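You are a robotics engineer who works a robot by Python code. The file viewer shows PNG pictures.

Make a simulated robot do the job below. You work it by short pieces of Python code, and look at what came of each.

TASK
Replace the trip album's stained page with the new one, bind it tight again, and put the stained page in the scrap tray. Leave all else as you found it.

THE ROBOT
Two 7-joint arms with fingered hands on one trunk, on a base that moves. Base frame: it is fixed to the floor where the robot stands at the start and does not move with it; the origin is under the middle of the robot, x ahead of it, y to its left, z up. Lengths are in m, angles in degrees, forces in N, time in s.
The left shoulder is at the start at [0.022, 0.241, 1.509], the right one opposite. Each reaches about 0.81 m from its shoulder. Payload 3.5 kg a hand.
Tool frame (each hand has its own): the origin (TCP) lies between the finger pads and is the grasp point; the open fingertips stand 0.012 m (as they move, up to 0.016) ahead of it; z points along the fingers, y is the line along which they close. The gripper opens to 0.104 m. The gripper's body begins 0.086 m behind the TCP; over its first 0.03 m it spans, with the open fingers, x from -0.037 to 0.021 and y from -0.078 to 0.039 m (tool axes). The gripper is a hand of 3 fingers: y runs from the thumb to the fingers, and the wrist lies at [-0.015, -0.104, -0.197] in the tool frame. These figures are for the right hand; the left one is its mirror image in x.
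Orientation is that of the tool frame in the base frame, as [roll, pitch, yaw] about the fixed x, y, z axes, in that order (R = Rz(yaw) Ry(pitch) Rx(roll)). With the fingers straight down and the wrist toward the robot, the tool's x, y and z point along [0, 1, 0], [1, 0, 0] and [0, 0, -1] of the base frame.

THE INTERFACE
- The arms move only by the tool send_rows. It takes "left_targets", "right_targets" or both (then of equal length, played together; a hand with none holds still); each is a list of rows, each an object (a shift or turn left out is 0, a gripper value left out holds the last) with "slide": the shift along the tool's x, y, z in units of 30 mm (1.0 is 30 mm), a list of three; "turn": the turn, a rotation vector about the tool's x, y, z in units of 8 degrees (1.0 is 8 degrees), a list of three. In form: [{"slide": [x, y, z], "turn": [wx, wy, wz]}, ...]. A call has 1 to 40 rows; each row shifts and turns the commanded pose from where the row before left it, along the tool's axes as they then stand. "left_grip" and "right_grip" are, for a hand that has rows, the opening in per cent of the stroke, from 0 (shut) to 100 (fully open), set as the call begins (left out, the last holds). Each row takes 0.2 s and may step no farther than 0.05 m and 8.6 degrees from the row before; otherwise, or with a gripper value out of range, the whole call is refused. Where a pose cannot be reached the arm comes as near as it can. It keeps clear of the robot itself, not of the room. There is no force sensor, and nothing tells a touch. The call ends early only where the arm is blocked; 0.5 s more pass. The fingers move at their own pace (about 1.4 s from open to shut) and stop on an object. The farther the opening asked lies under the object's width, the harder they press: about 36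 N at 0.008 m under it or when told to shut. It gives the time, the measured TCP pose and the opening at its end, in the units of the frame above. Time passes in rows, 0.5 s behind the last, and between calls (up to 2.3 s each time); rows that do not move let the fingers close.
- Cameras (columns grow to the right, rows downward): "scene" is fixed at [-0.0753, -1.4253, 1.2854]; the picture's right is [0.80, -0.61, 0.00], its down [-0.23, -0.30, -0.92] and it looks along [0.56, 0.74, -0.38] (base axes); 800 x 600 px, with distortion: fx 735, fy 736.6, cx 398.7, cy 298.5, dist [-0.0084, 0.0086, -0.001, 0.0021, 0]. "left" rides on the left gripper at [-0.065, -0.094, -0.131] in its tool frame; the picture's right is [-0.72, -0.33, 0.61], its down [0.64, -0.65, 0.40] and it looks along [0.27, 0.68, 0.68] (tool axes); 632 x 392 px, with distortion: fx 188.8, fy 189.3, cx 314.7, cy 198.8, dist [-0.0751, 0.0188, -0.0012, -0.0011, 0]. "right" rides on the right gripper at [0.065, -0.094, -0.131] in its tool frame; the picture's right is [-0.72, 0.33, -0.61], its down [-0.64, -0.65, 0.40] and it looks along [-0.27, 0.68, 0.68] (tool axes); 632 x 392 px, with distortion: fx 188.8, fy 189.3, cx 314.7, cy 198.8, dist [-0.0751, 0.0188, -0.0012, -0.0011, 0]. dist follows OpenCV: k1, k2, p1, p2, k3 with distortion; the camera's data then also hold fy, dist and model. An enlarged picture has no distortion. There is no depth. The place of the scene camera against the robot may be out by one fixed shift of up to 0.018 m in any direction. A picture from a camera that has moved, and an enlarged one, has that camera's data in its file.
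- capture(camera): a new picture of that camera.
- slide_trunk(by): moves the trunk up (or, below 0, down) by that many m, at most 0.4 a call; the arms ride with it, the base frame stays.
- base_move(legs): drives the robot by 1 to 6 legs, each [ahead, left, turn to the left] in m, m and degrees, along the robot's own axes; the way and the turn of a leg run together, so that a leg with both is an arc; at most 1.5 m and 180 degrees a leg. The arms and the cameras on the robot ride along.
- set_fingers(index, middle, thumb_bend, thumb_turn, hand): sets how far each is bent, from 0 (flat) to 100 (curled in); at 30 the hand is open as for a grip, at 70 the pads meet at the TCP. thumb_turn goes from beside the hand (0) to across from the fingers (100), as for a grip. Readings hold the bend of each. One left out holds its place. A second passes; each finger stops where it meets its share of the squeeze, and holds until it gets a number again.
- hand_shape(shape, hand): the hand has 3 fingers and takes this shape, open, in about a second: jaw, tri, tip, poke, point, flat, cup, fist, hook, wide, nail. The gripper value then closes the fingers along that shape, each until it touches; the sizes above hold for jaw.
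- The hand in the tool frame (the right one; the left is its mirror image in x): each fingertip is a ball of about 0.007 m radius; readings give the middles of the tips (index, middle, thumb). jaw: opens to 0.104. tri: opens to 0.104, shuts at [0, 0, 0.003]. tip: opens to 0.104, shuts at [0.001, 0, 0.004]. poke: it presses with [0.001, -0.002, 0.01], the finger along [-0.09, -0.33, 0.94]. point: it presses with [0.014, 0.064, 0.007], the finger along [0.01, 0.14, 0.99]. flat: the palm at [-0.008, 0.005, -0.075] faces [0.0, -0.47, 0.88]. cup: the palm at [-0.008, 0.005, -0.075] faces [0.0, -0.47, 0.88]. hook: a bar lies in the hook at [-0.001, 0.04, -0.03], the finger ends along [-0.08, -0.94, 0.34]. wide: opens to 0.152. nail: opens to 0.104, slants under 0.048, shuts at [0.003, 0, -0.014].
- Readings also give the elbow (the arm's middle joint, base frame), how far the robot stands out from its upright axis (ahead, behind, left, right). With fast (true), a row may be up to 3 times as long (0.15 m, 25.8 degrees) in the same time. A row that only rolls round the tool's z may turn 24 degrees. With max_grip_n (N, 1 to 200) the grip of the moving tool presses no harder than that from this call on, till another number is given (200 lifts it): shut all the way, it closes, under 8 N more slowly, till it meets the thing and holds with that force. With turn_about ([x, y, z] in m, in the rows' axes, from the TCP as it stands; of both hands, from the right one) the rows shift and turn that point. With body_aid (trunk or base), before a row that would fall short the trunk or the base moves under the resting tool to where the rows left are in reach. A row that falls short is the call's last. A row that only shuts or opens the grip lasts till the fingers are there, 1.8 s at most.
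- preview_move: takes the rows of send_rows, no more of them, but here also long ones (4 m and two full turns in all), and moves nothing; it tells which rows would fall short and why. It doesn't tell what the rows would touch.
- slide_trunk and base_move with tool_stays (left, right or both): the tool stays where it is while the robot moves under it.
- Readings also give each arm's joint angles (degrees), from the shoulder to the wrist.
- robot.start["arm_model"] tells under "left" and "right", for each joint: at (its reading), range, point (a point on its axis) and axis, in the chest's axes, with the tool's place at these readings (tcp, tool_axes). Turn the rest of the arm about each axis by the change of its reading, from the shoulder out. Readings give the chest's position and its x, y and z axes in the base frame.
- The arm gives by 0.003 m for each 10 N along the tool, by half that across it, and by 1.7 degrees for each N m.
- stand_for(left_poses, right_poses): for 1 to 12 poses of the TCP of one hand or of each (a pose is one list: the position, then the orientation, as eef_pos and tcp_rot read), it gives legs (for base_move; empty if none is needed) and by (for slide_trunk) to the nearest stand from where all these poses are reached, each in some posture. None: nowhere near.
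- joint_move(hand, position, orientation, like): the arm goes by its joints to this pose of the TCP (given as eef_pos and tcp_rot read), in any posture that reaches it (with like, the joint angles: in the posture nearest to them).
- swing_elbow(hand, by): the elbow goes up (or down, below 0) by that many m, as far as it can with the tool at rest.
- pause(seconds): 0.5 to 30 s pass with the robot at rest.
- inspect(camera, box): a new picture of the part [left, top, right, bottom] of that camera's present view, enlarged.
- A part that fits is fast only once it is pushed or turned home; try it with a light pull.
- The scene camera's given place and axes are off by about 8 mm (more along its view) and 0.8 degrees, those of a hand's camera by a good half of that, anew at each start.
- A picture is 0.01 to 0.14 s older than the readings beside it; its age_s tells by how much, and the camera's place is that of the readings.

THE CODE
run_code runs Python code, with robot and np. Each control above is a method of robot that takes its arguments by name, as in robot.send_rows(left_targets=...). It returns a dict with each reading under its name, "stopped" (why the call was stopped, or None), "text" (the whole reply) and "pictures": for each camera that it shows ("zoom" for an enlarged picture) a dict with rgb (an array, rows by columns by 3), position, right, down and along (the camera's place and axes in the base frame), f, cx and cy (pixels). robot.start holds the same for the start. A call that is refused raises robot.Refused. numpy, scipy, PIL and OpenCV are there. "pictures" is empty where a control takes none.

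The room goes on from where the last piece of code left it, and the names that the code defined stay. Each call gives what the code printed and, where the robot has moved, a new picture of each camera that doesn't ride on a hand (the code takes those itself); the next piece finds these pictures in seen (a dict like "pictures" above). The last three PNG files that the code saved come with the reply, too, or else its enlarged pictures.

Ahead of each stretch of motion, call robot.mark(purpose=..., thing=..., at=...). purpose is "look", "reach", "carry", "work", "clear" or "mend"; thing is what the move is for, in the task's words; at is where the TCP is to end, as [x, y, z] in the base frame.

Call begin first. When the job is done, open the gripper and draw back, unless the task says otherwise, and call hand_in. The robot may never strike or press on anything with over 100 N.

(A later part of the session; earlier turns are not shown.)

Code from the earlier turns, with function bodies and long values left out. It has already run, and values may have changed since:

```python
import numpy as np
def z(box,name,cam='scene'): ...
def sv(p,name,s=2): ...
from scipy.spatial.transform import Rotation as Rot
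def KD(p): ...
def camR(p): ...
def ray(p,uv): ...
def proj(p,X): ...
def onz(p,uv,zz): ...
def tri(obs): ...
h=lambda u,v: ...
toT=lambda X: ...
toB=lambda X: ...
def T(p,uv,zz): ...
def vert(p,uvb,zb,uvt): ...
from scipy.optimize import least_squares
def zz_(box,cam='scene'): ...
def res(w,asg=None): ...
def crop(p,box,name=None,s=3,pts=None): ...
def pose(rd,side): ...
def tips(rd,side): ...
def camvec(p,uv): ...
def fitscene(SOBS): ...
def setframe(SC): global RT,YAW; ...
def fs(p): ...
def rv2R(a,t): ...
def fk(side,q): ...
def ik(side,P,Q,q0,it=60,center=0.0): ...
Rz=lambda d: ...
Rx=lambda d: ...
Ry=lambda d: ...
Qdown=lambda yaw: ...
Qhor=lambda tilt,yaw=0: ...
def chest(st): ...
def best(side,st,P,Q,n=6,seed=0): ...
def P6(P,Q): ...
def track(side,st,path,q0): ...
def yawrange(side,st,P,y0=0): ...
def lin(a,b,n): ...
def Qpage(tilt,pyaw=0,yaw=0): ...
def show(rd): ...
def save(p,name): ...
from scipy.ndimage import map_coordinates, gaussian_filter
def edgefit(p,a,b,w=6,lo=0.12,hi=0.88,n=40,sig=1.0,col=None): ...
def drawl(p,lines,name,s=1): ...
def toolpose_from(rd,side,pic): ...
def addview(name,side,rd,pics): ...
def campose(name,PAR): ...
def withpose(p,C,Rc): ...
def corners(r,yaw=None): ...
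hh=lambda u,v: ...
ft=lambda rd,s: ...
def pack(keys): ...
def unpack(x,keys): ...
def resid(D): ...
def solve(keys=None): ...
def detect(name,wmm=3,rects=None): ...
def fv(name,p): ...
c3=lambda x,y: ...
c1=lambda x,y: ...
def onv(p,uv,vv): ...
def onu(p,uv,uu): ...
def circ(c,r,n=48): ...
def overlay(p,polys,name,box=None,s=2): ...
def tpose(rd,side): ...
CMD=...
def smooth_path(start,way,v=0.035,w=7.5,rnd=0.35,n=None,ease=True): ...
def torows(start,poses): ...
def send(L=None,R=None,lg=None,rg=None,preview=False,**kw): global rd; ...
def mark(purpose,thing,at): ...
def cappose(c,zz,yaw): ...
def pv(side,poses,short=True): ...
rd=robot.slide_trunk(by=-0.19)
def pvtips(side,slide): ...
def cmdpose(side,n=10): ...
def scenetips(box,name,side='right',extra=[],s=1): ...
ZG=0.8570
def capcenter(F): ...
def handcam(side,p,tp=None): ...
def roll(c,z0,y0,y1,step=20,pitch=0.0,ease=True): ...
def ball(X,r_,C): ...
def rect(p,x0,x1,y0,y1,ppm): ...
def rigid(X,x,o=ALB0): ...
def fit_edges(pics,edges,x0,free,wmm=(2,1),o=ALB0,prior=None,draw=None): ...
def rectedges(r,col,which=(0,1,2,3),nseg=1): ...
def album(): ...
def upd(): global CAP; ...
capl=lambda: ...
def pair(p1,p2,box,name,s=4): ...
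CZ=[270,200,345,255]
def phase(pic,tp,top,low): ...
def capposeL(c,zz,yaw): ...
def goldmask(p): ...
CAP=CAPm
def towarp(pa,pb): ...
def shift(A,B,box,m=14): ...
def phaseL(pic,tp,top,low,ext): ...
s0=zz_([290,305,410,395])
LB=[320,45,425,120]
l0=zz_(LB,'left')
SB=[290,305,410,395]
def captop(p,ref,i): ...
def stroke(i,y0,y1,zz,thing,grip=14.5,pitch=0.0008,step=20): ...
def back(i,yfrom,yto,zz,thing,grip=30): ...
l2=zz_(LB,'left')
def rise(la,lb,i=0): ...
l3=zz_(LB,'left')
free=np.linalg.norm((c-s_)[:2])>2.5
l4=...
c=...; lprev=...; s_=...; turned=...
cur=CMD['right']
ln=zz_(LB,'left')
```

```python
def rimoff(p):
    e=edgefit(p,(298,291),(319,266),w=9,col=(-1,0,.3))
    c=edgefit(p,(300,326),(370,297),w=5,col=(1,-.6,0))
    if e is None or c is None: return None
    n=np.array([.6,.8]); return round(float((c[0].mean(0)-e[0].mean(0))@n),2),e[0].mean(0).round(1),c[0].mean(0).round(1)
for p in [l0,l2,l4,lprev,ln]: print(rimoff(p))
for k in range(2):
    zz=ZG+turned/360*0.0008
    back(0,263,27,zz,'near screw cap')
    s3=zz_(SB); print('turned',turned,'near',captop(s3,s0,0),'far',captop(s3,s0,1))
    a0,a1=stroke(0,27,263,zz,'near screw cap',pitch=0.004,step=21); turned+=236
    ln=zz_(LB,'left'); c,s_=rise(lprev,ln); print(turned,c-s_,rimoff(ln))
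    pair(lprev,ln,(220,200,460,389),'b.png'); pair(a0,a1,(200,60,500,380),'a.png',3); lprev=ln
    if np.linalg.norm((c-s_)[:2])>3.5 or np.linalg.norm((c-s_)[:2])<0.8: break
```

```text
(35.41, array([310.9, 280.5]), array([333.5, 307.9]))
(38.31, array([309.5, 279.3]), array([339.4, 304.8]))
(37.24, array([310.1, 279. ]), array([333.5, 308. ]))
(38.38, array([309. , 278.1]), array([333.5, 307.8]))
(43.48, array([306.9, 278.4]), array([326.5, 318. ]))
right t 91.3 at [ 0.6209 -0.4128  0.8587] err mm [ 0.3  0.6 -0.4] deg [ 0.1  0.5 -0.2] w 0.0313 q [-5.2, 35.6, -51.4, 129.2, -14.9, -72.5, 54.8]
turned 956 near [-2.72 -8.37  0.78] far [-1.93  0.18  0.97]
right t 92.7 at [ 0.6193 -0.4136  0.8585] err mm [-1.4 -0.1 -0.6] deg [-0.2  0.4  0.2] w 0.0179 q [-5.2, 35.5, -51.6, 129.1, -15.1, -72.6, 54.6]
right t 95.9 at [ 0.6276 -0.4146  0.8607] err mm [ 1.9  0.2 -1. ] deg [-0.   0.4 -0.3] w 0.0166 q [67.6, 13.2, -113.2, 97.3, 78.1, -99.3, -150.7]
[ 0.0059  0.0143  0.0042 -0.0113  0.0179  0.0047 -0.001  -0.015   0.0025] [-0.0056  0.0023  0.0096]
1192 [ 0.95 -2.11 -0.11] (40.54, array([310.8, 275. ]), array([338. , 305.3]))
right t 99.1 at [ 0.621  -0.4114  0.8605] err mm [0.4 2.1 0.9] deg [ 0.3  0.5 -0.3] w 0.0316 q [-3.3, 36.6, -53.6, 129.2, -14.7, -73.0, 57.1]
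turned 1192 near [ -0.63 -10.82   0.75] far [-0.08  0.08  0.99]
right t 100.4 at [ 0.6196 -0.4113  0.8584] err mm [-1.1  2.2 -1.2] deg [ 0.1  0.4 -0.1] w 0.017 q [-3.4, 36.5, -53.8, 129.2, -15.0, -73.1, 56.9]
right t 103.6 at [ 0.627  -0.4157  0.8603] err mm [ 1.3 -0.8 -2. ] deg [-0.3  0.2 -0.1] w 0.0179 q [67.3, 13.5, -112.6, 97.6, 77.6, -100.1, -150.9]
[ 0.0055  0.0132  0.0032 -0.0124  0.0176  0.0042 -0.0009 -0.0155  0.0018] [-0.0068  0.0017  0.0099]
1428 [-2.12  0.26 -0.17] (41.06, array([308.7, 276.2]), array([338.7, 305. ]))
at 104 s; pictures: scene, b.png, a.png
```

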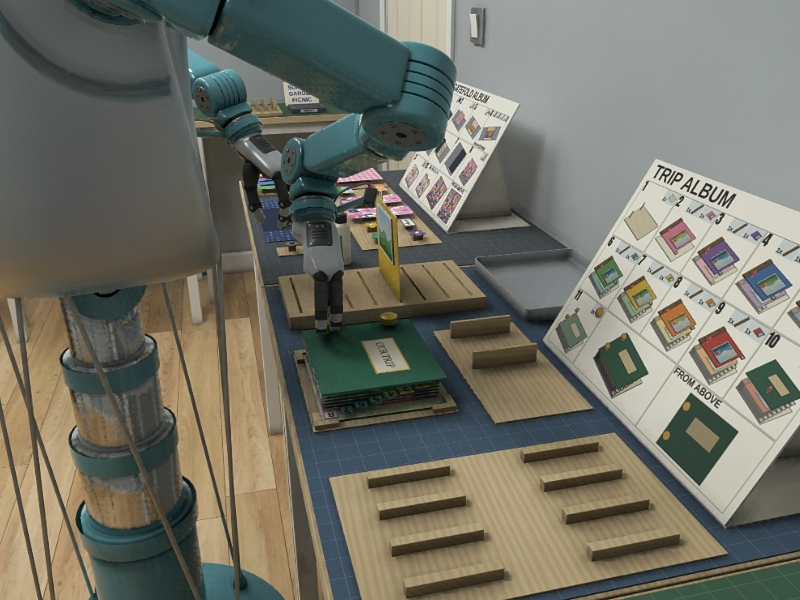

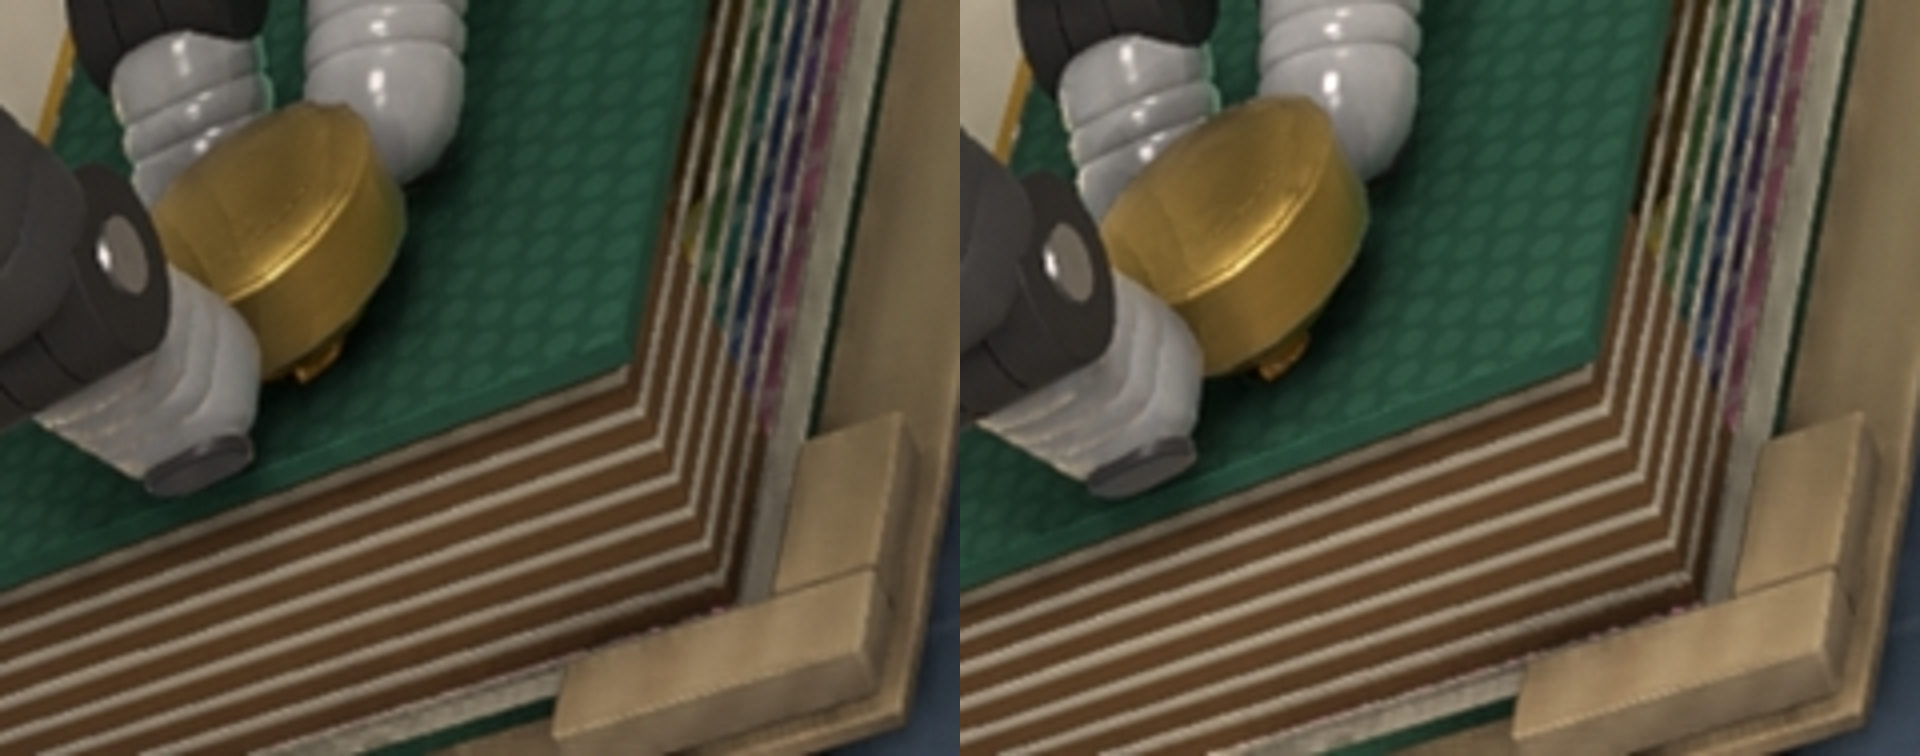

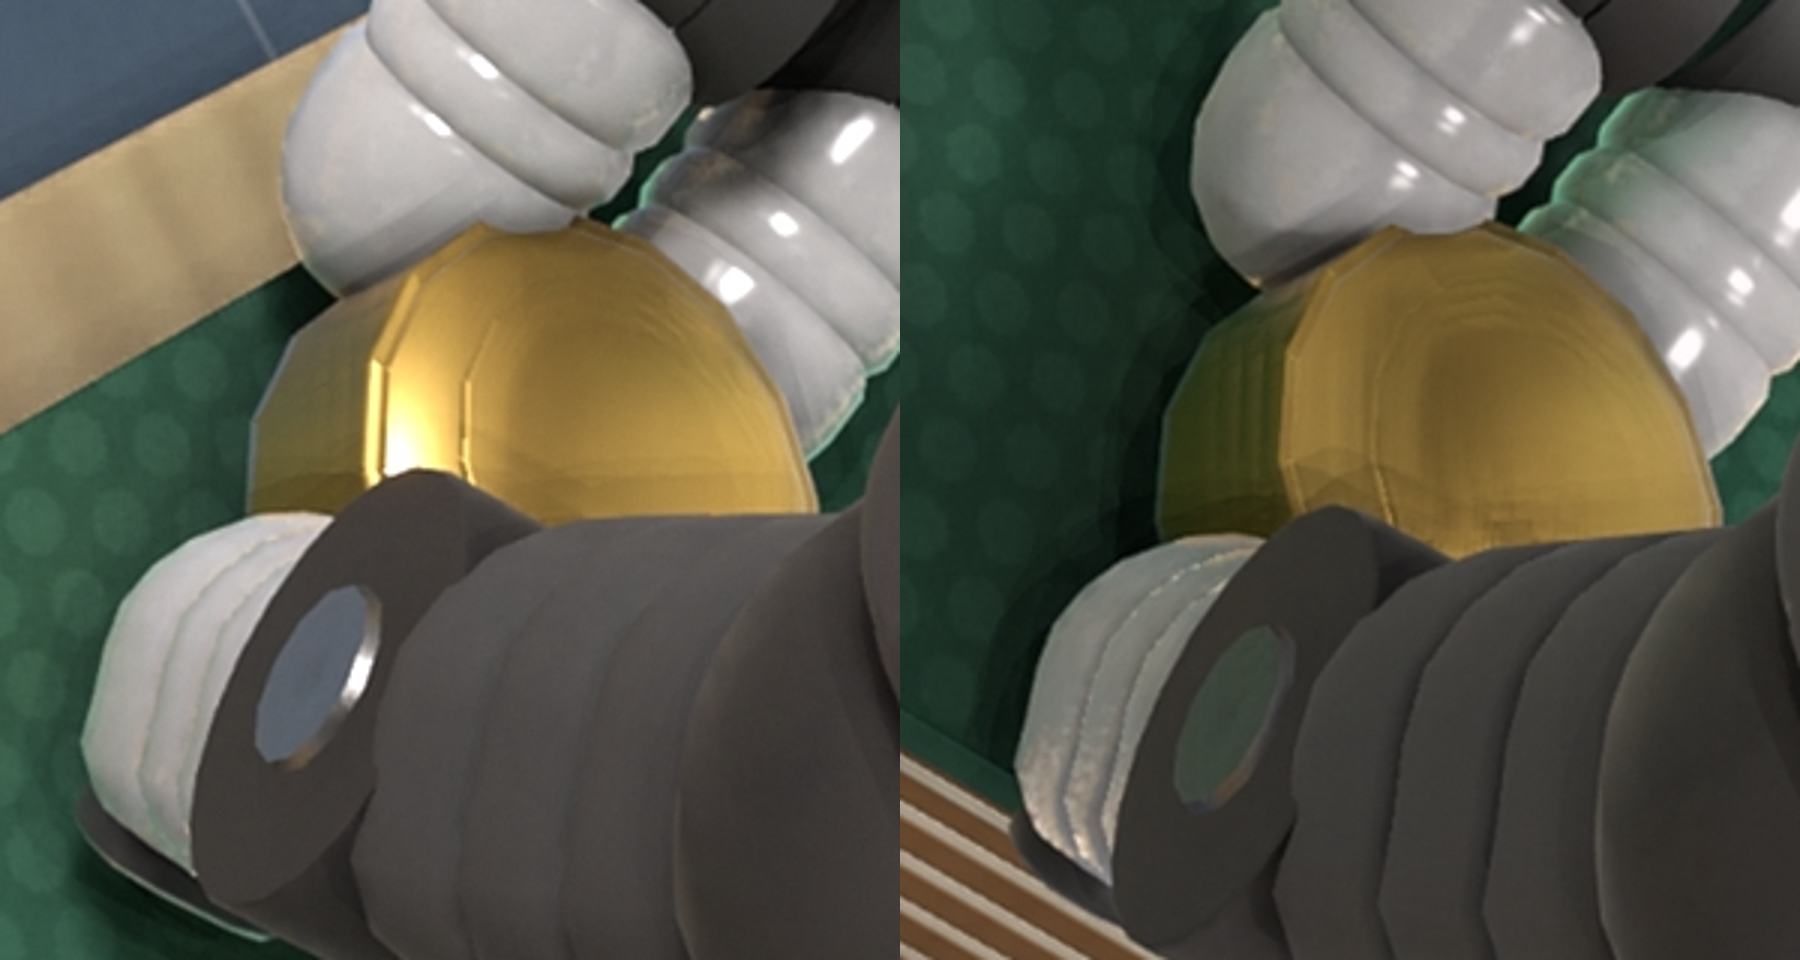

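```python
OFF=np.array([-0.0022,0.001,0])
def captop(p,ref,i):
    box=[(195,80,290,118),(612,40,705,72)][i]
    return shift(ref['rgb'],p['rgb'],box,m=30)
for k in range(2):
    zz=ZG+turned/360*0.0008
    back(0,263,27,zz,'near screw cap')
    s3=zz_(SB); print('turned',turned,'near',captop(s3,s0,0),'far',captop(s3,s0,1),'expected',-(turned-34)/360*.8/.235)
    a0,a1=stroke(0,27,263,zz,'near screw cap',pitch=0.0033,step=21); turned+=236
    ln=zz_(LB,'left'); c,s_=rise(lprev,ln); print(turned,c-s_,rimoff(ln))
    pair(lprev,ln,(220,200,460,389),'b.png'); pair(s0,s3,(140,40,360,210),'a.png'); lprev=ln
    if np.linalg.norm((c-s_)[:2])>3.2 or np.linalg.norm((c-s_)[:2])<0.8: break
```

```text
right t 106.8 at [ 0.6204 -0.4135  0.8588] err mm [-0.5  0.5 -1.4] deg [-0.2  0.6  0. ] w 0.0318 q [-4.7, 35.9, -52.0, 129.2, -14.7, -72.8, 55.3]
turned 1428 near [ -3.54 -12.65   0.69] far [-2.9   0.28  0.95] expected -13.182033096926716
right t 108.6 at [ 0.6205 -0.4131  0.8585] err mm [-0.4  0.9 -1.7] deg [-0.2  0.4  0. ] w 0.0181 q [-4.6, 35.9, -52.1, 129.1, -14.8, -72.8, 55.1]
right t 111.7 at [ 0.6261 -0.4153  0.862 ] err mm [ 1.  -0.5 -0.3] deg [-0.2  0.3 -0.1] w 0.018 q [67.2, 13.6, -112.3, 98.0, 77.6, -100.4, -150.6]
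[ 0.0061  0.0137  0.0043 -0.0111  0.0159  0.0041 -0.0002 -0.0165  0.0017] [-0.0043  0.0008  0.0095]
1664 [-1.16 -5.82 -0.09] (47.43, array([306.3, 270.4]), array([340.1, 304.4]))
at 112 s; pictures: scene, b.png, a.png
```

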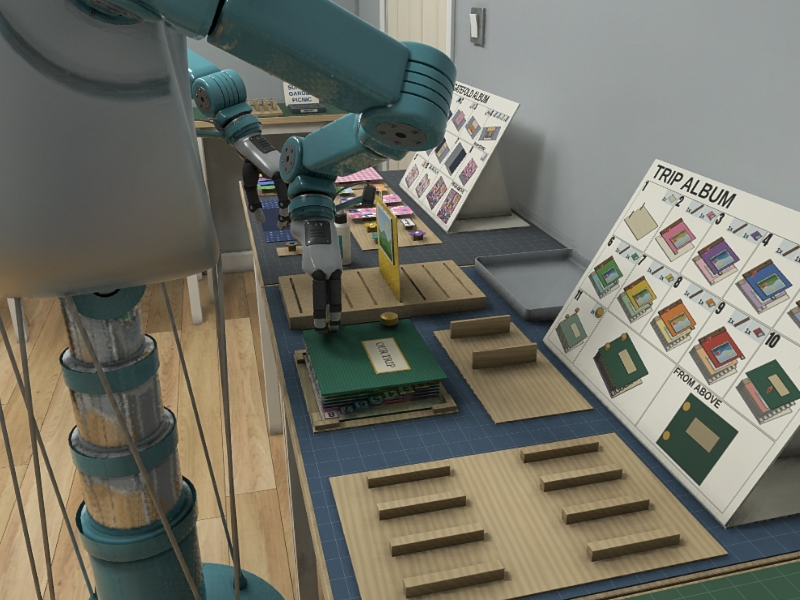

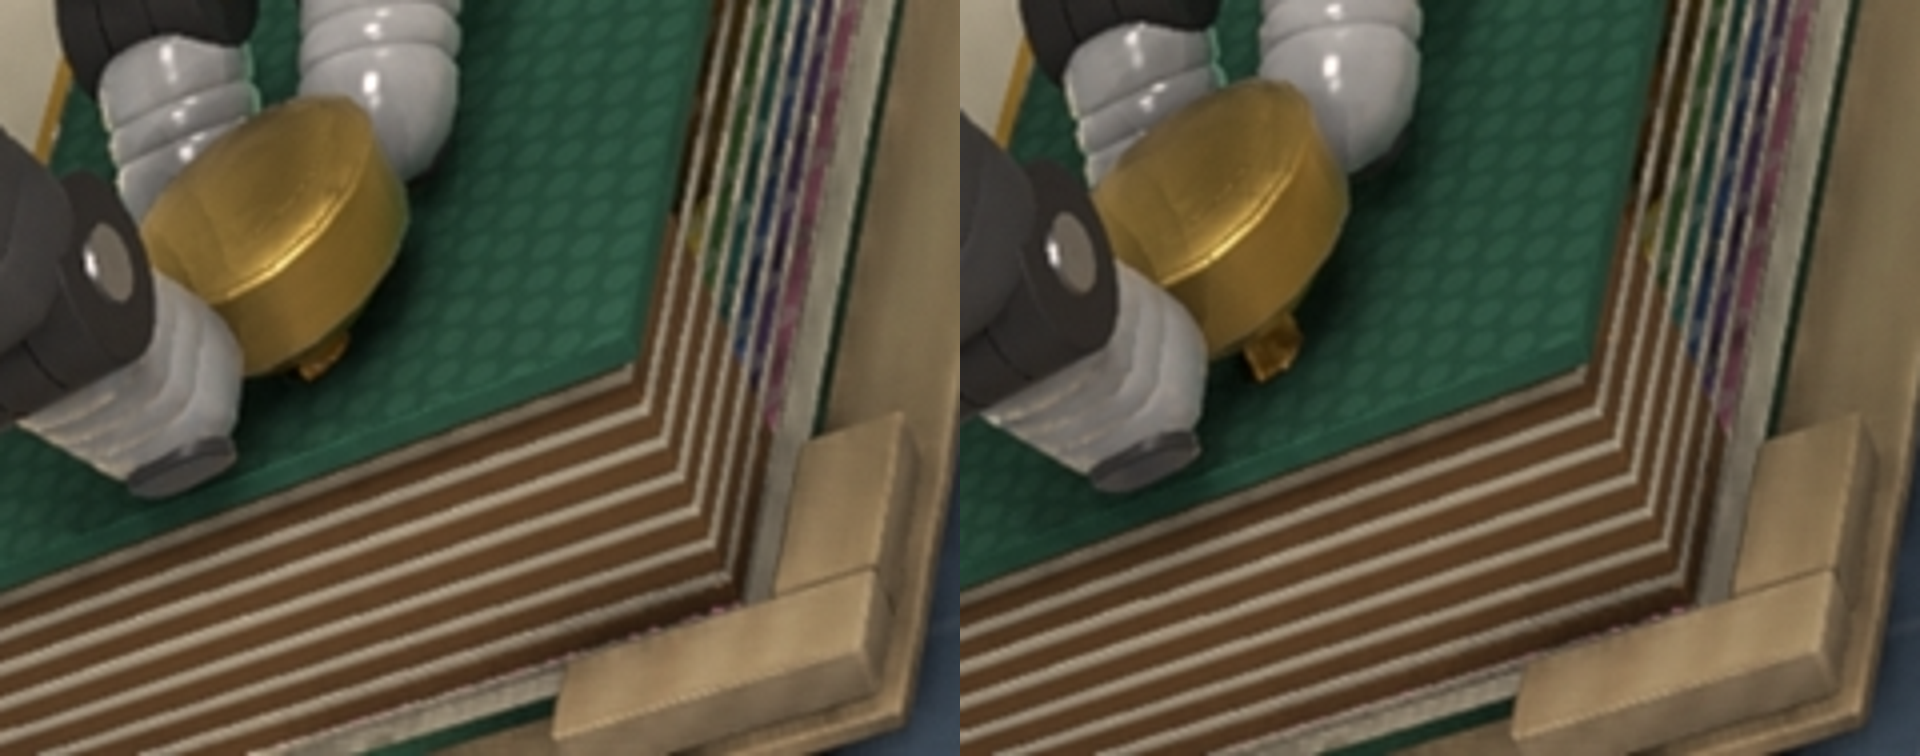

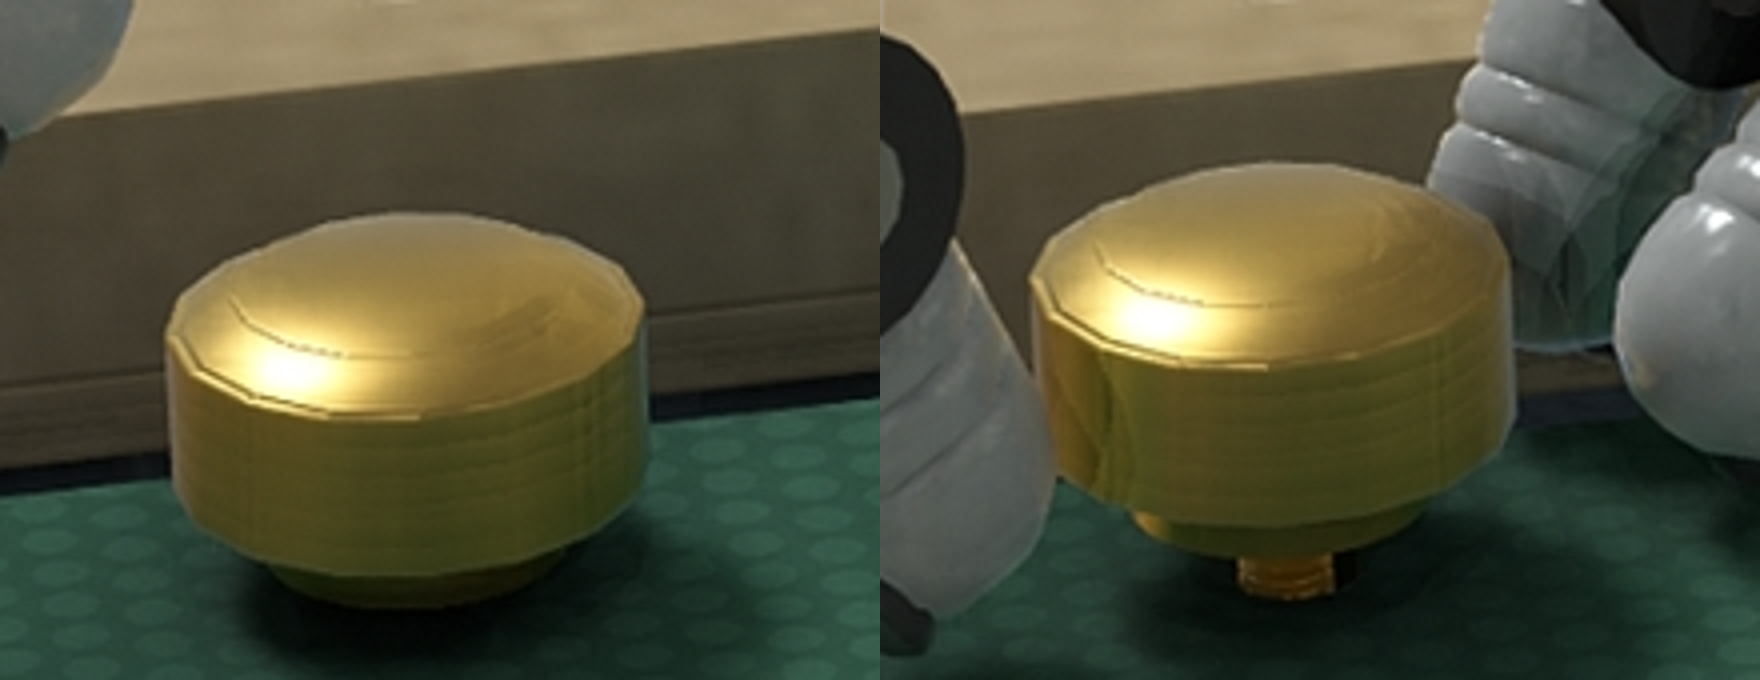

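```python
cur=CMD['right']; print(cur[0])
PARK=[np.array([0.622,-0.279]),np.array([0.662,-0.279])]
OFF=np.array([-0.0035,0.001,0])
way=[(cur[0]+[0,0,.018],cur[1]),cappose(CAP[0]+[0,.012],0.887,200),cappose(CAP[0]+[0,.05],0.885,130),cappose(PARK[0],0.868,90)]
ps=smooth_path(cur,[way[0]],n=3)+smooth_path(way[0],way[1:],v=.03,w=19,rnd=.5)
print(len(ps),pv('right',ps))
mark('carry','near screw cap',cappose(PARK[0],0.833,90)[0])
send(R=ps[:3])
SP=zz_([290,305,410,395]); save(SP,'a.png'); sv(zz_(LB,'left'),'b.png')
```

```text
[ 0.6251 -0.4148  0.8623]
15 every row is in reach
right t 113.4 at [ 0.626  -0.4134  0.8801] err mm [ 0.8  1.4 -0.2] deg [-0.2  0.2 -0.1] w 0.0177 q [71.4, 13.4, -114.0, 101.1, 81.5, -99.3, -148.7]
at 113 s; pictures: scene, a.png, b.png
```

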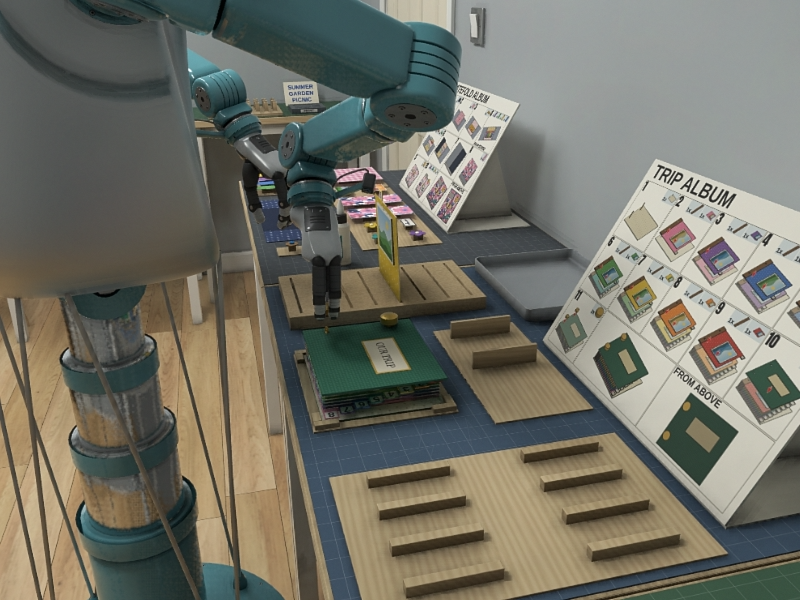

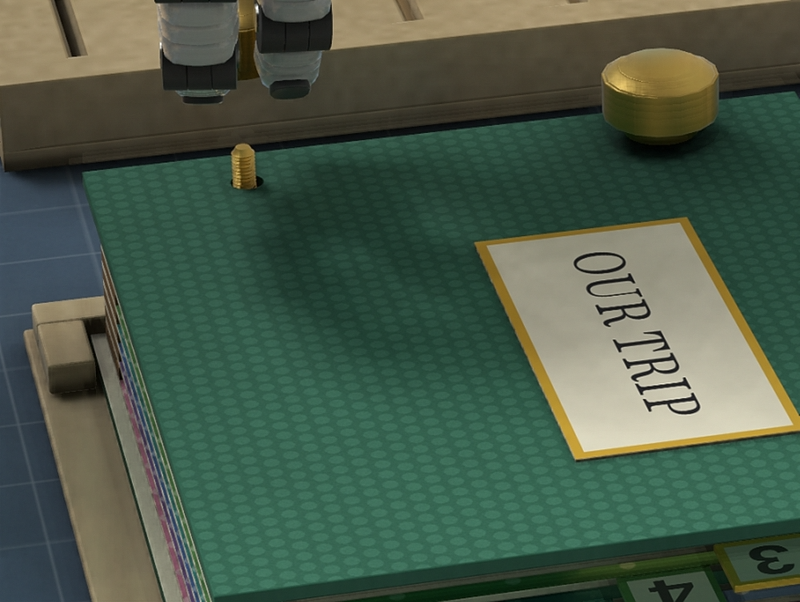

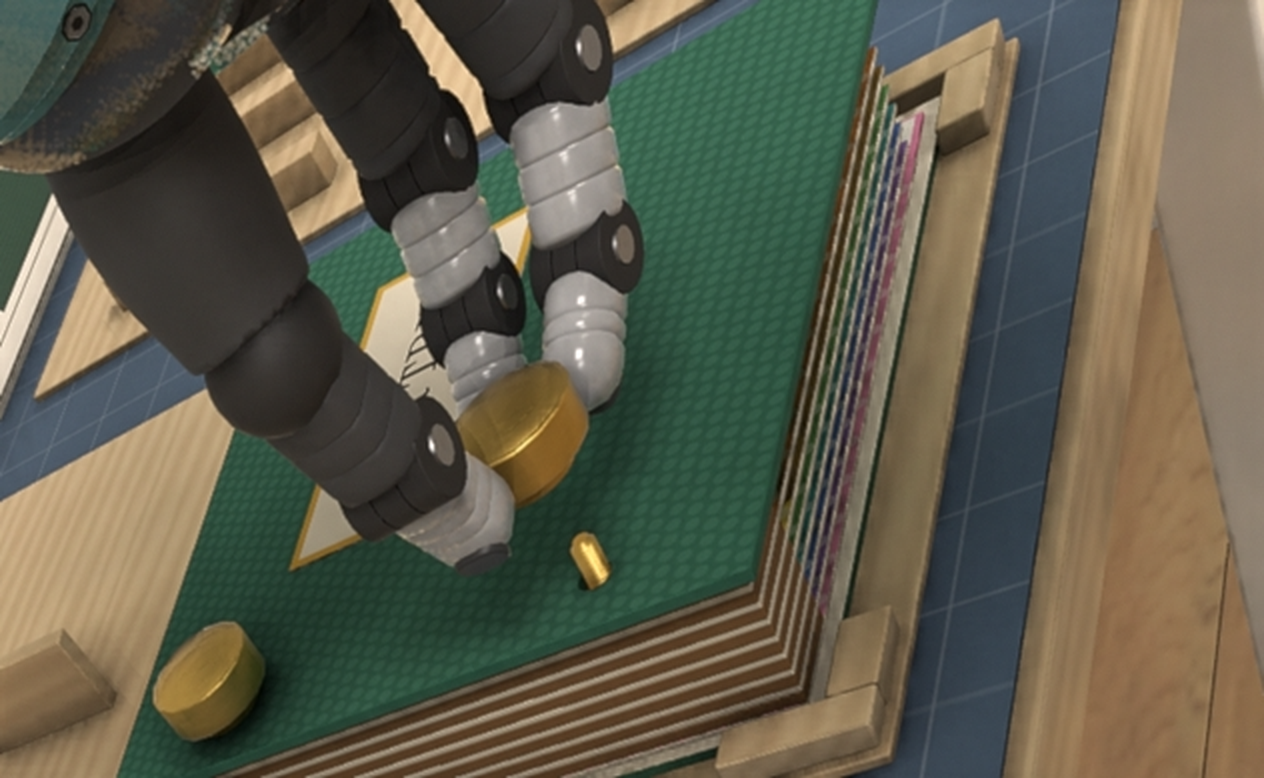

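```python
pk=cappose(PARK[0],0.8337,90)
ps2=ps[3:]+smooth_path(ps[-1],[pk],n=4)
print(pv('right',ps2))
send(R=ps2,fast=True)
p=zz_([290,270,390,345]); save(p,'a.png'); sv(zz_([260,190,365,285],'right'),'b.png')
for y0 in [-60,-50,-40]: print(y0,pv('right',[cappose(CAP[1],0.89,40),cappose(CAP[1],0.88,y0),cappose(CAP[1],ZG,y0)]+[cappose(CAP[1],ZG,y) for y in range(y0+20,280,20)]))
```

```text
every row is in reach
right t 117.1 at [ 0.6184 -0.2787  0.8342] err mm [-0.1  1.3  0.5] deg [-0.2  0.3  0. ] w 0.017 q [39.8, 29.5, -84.4, 104.1, 35.8, -44.4, 7.0]
-60 every row is in reach
-50 every row is in reach
-40 every row is in reach
at 117 s; pictures: scene, a.png, b.png
```

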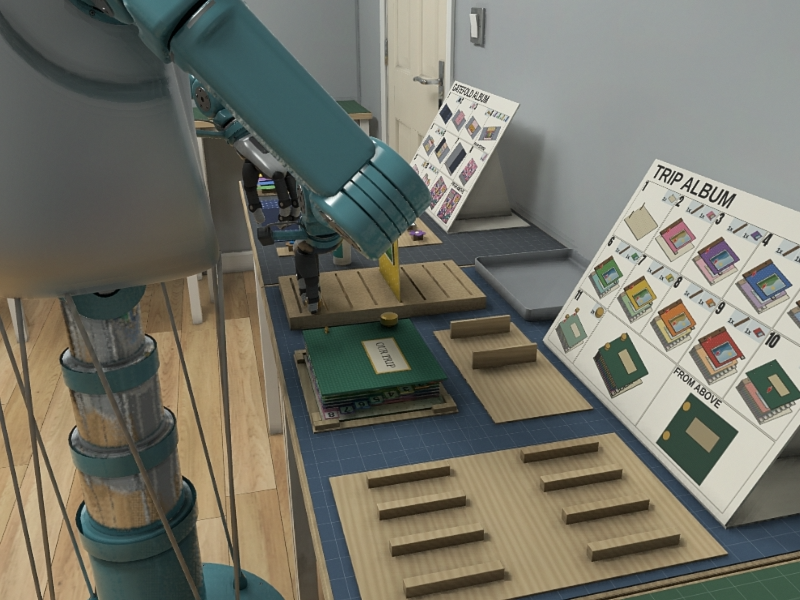

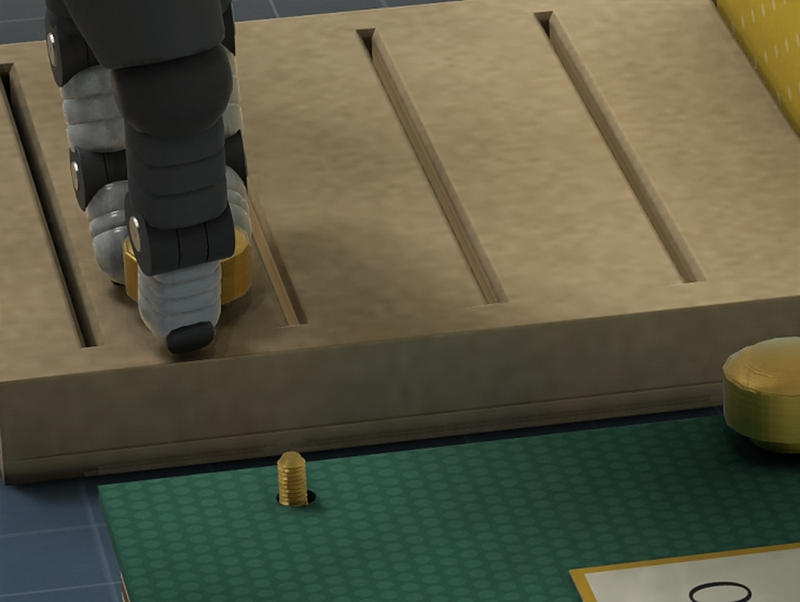

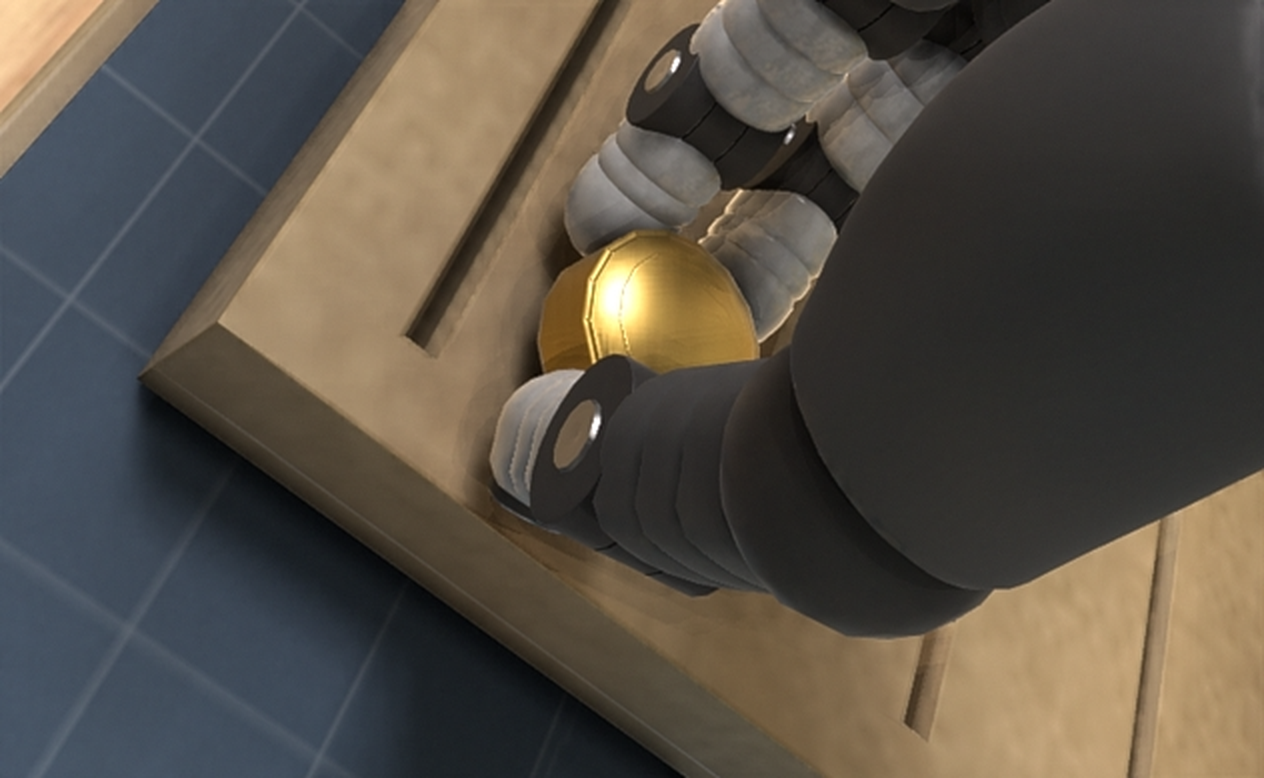

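```python
OFF=np.array([-0.0022,0.001,0]); cur=CMD['right']
Y0,Y1=-52,260
ps=[cur]*2+smooth_path(cur,[(cur[0]+[0,0,.04],cur[1]),cappose(CAP[1]+[-.02,.03],0.888,-10),cappose(CAP[1],0.884,Y0)],v=.025,w=16,rnd=.5)
t=pv('right',ps+[cappose(CAP[1],ZG,Y0)]+roll(CAP[1],ZG,Y0,Y1,22)); print(len(ps),t); assert 'short' not in t
mark('reach','far screw cap',cappose(CAP[1],ZG,Y0)[0])
send(R=ps,rg=30,fast=True)
sF=zz_(SB); print(captop(sF,s0,1))
a=zz_([260,190,365,300],'right'); overlay(handcam('right',a),capl(),'a.png'); save(zz_([290,270,420,367]),'b.png')
```

```text
14 every row is in reach
right t 121.4 at [ 0.7147 -0.4112  0.884 ] err mm [0.8 2.1 0. ] deg [-0.2  0.1  0.1] w 0.0331 q [7.6, 0.0, -35.4, 105.1, -36.8, -114.9, 91.4]
[0.23 0.39 0.92]
at 121 s; pictures: scene, a.png, b.png
```

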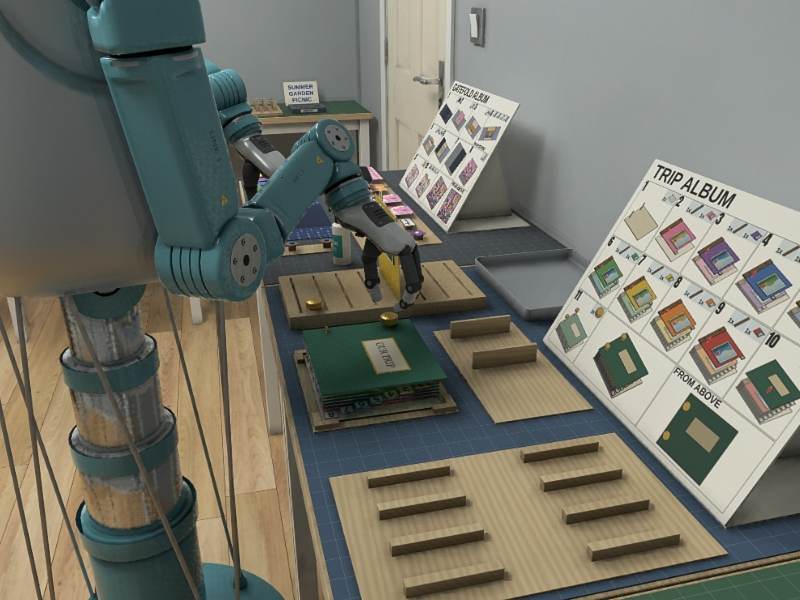

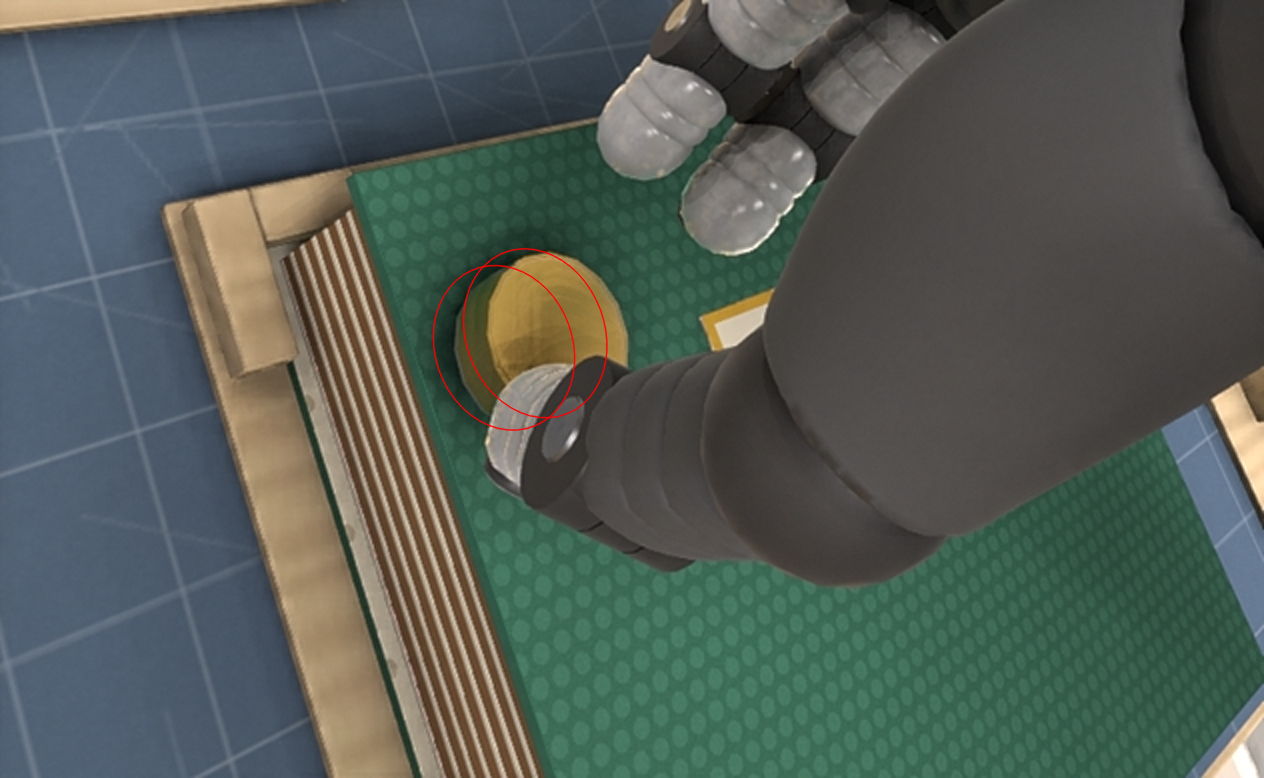

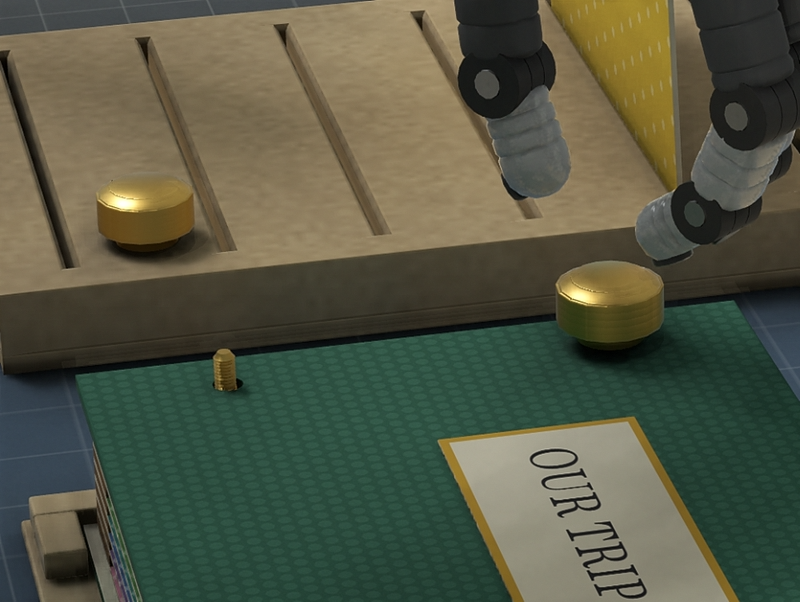

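```python
c=cmdpose('right'); print(c[0],CMD['right'][0],tpose(rd,'right')[0],toT(toolpose_from(rd,'right',a)[0]),np.degrees(Rot.from_matrix(c[1]@CMD['right'][1].T).as_rotvec()))
CMD['right']=c
def fitcap(q,c0,ztop,w=3.5,draw=None):
    """centre of the cap's top rim / lower rim silhouette in a picture with known pose"""
    c=np.array(c0,float); C=toT(q['position']); img=gaussian_filter(q['rgb'].astype(float),(1,1,0)); G=(img[...,0]-img[...,2])+0.5*(img[...,0]-img[...,1])
    for w_ in (w,1.5,0.8):
        az=np.arctan2(*(c-C[:2])[::-1]); P=[];Zs=[]
        for t in np.radians(np.arange(-75,76,5)):
            d=np.array([np.cos(az+t),np.sin(az+t)]); rs=np.arange(12.5-w_,12.5+w_,.05)*1e-3
            X=np.c_[c+rs[:,None]*d,np.full(len(rs),ztop)]; uv=proj(q,toB(X)); v=map_coordinates(G,[uv[:,1],uv[:,0]],order=1)
            g=-np.gradient(v); k=g.argmax()
            if v[:k+1].max()-v[k:].min()>25 and v[0]>35: P.append(X[k,:2])
        P=np.array(P); s=least_squares(lambda x:(np.linalg.norm(P-x,axis=1)-.0125)*1e3,c,loss='cauchy',f_scale=.2,x_scale=1e-3); c=s.x
    if draw: overlay(q,[circ([*c,ztop],.0125),circ([*c,ztop-.0086],.0125)],draw)
    return c,len(P),np.median(np.abs(s.fun)).round(2)
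print(fitcap(handcam('right',a),CAP[1]+[-.001,-.002],0.8573,draw='a.png'))
print(fitcap(handcam('right',a,tpose(rd,'right')),CAP[1],0.8573))
```

```text
[ 0.7141 -0.4124  0.8833] [ 0.7139 -0.4134  0.884 ] [ 0.7147 -0.4112  0.884 ] [ 0.7154 -0.4113  0.8845] [-0.1555  0.1557  0.2377]
(array([ 0.7114, -0.4176]), 24, np.float64(0.06))
(array([ 0.7121, -0.4171]), 24, np.float64(0.05))
at 121 s; pictures: scene, a.png
```

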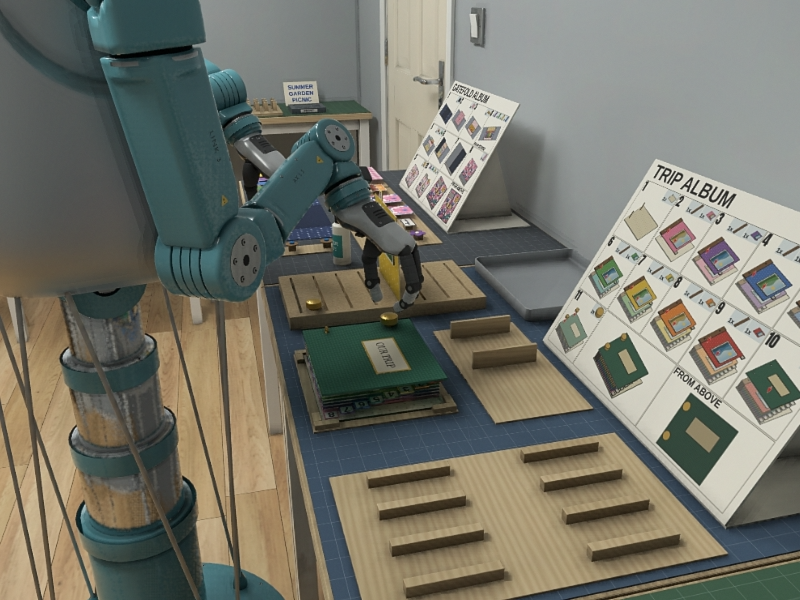

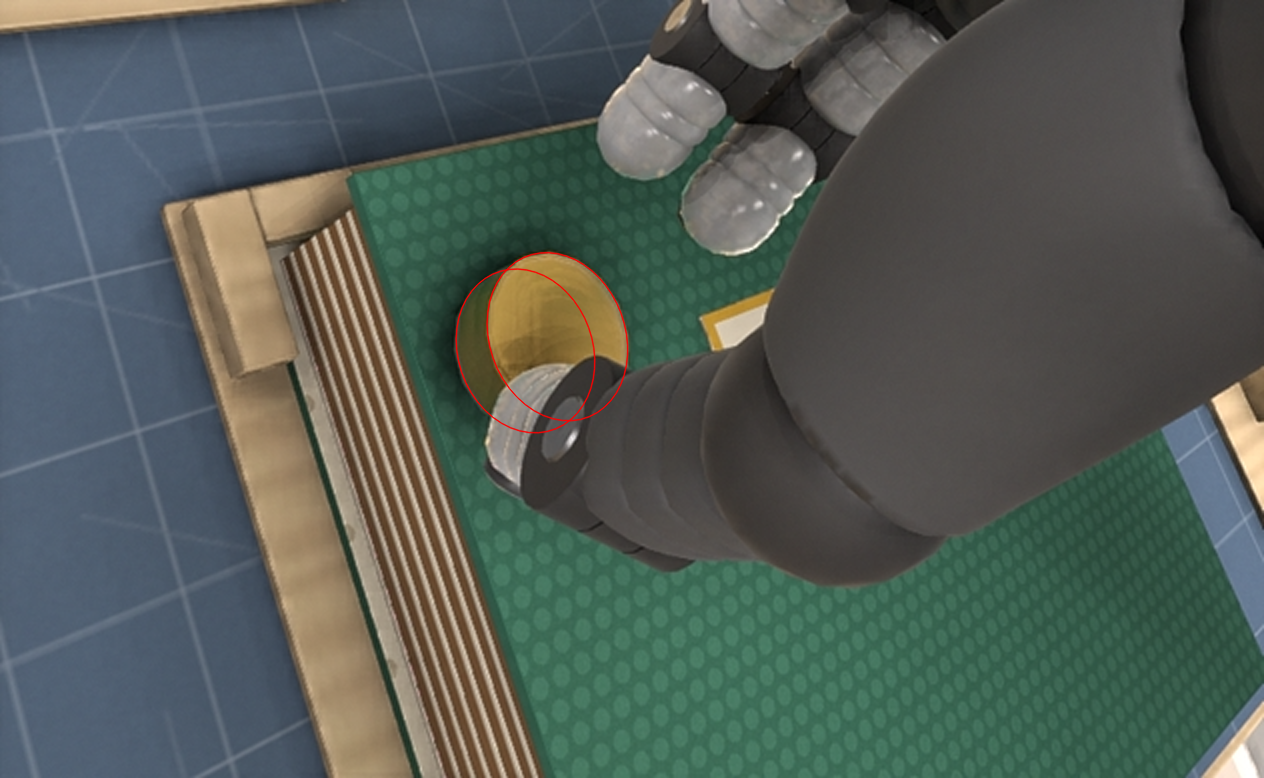

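```python
CAP[1]=np.array([0.7120,-0.4165]); OFF=np.array([-0.002,0.001,0]); Y0,Y1=-48,260
def stroke(i,y0,y1,zz,thing,grip=14.5,pitch=0.0008,step=21):
    ps=roll(CAP[i],zz,y0,y1,step=step,pitch=pitch)
    mark('work',thing,ps[-1][0]); send(R=[CMD['right']]+ps,rg=grip)
    print('   ',ft(rd,'right').ravel(),capcenter(ft(rd,'right')))
g=cappose(CAP[1],ZG,Y0)
mark('reach','far screw cap',g[0])
send(R=smooth_path(CMD['right'],[g],v=.013))
stroke(1,Y0,Y1,ZG,'far screw cap'); turnedF=29+Y1-Y0
sv(zz_(CZ,'right'),'b.png')
back(1,Y1,Y0,ZG+turnedF/360*.0008,'far screw cap')
s3=zz_(SB); print(turnedF,captop(s3,sF,1),'expected',-(turnedF-29)/360*.8/.235); pair(sF,s3,(560,10,780,180),'a.png')
```

```text
right t 122.6 at [ 0.7119 -0.4152  0.8582] err mm [-0.9 -0.8  1.2] deg [-0.3  0.  -0.4] w 0.0331 q [5.3, 1.7, -35.9, 102.9, -35.6, -109.1, 92.3]
right t 127.3 at [ 0.7142 -0.4152  0.8577] err mm [0.  0.7 0. ] deg [ 0.2  0.4 -0.4] w 0.0195 q [69.0, 15.5, -108.5, 82.3, 77.2, -99.5, -166.6]
    [ 0.0071  0.0144  0.0032 -0.0099  0.0162  0.003   0.002  -0.0151  0.002 ] [-0.0028  0.0017  0.0092]
right t 132.0 at [ 0.7136 -0.4138  0.8563] err mm [ 0.7  0.6 -1.4] deg [ 0.1 -0.  -0.2] w 0.032 q [5.0, 1.6, -35.4, 103.0, -35.7, -108.4, 91.9]
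337 [ 0.21 -1.16  0.92] expected -2.9125295508274234
at 132 s; pictures: scene, b.png, a.png
```

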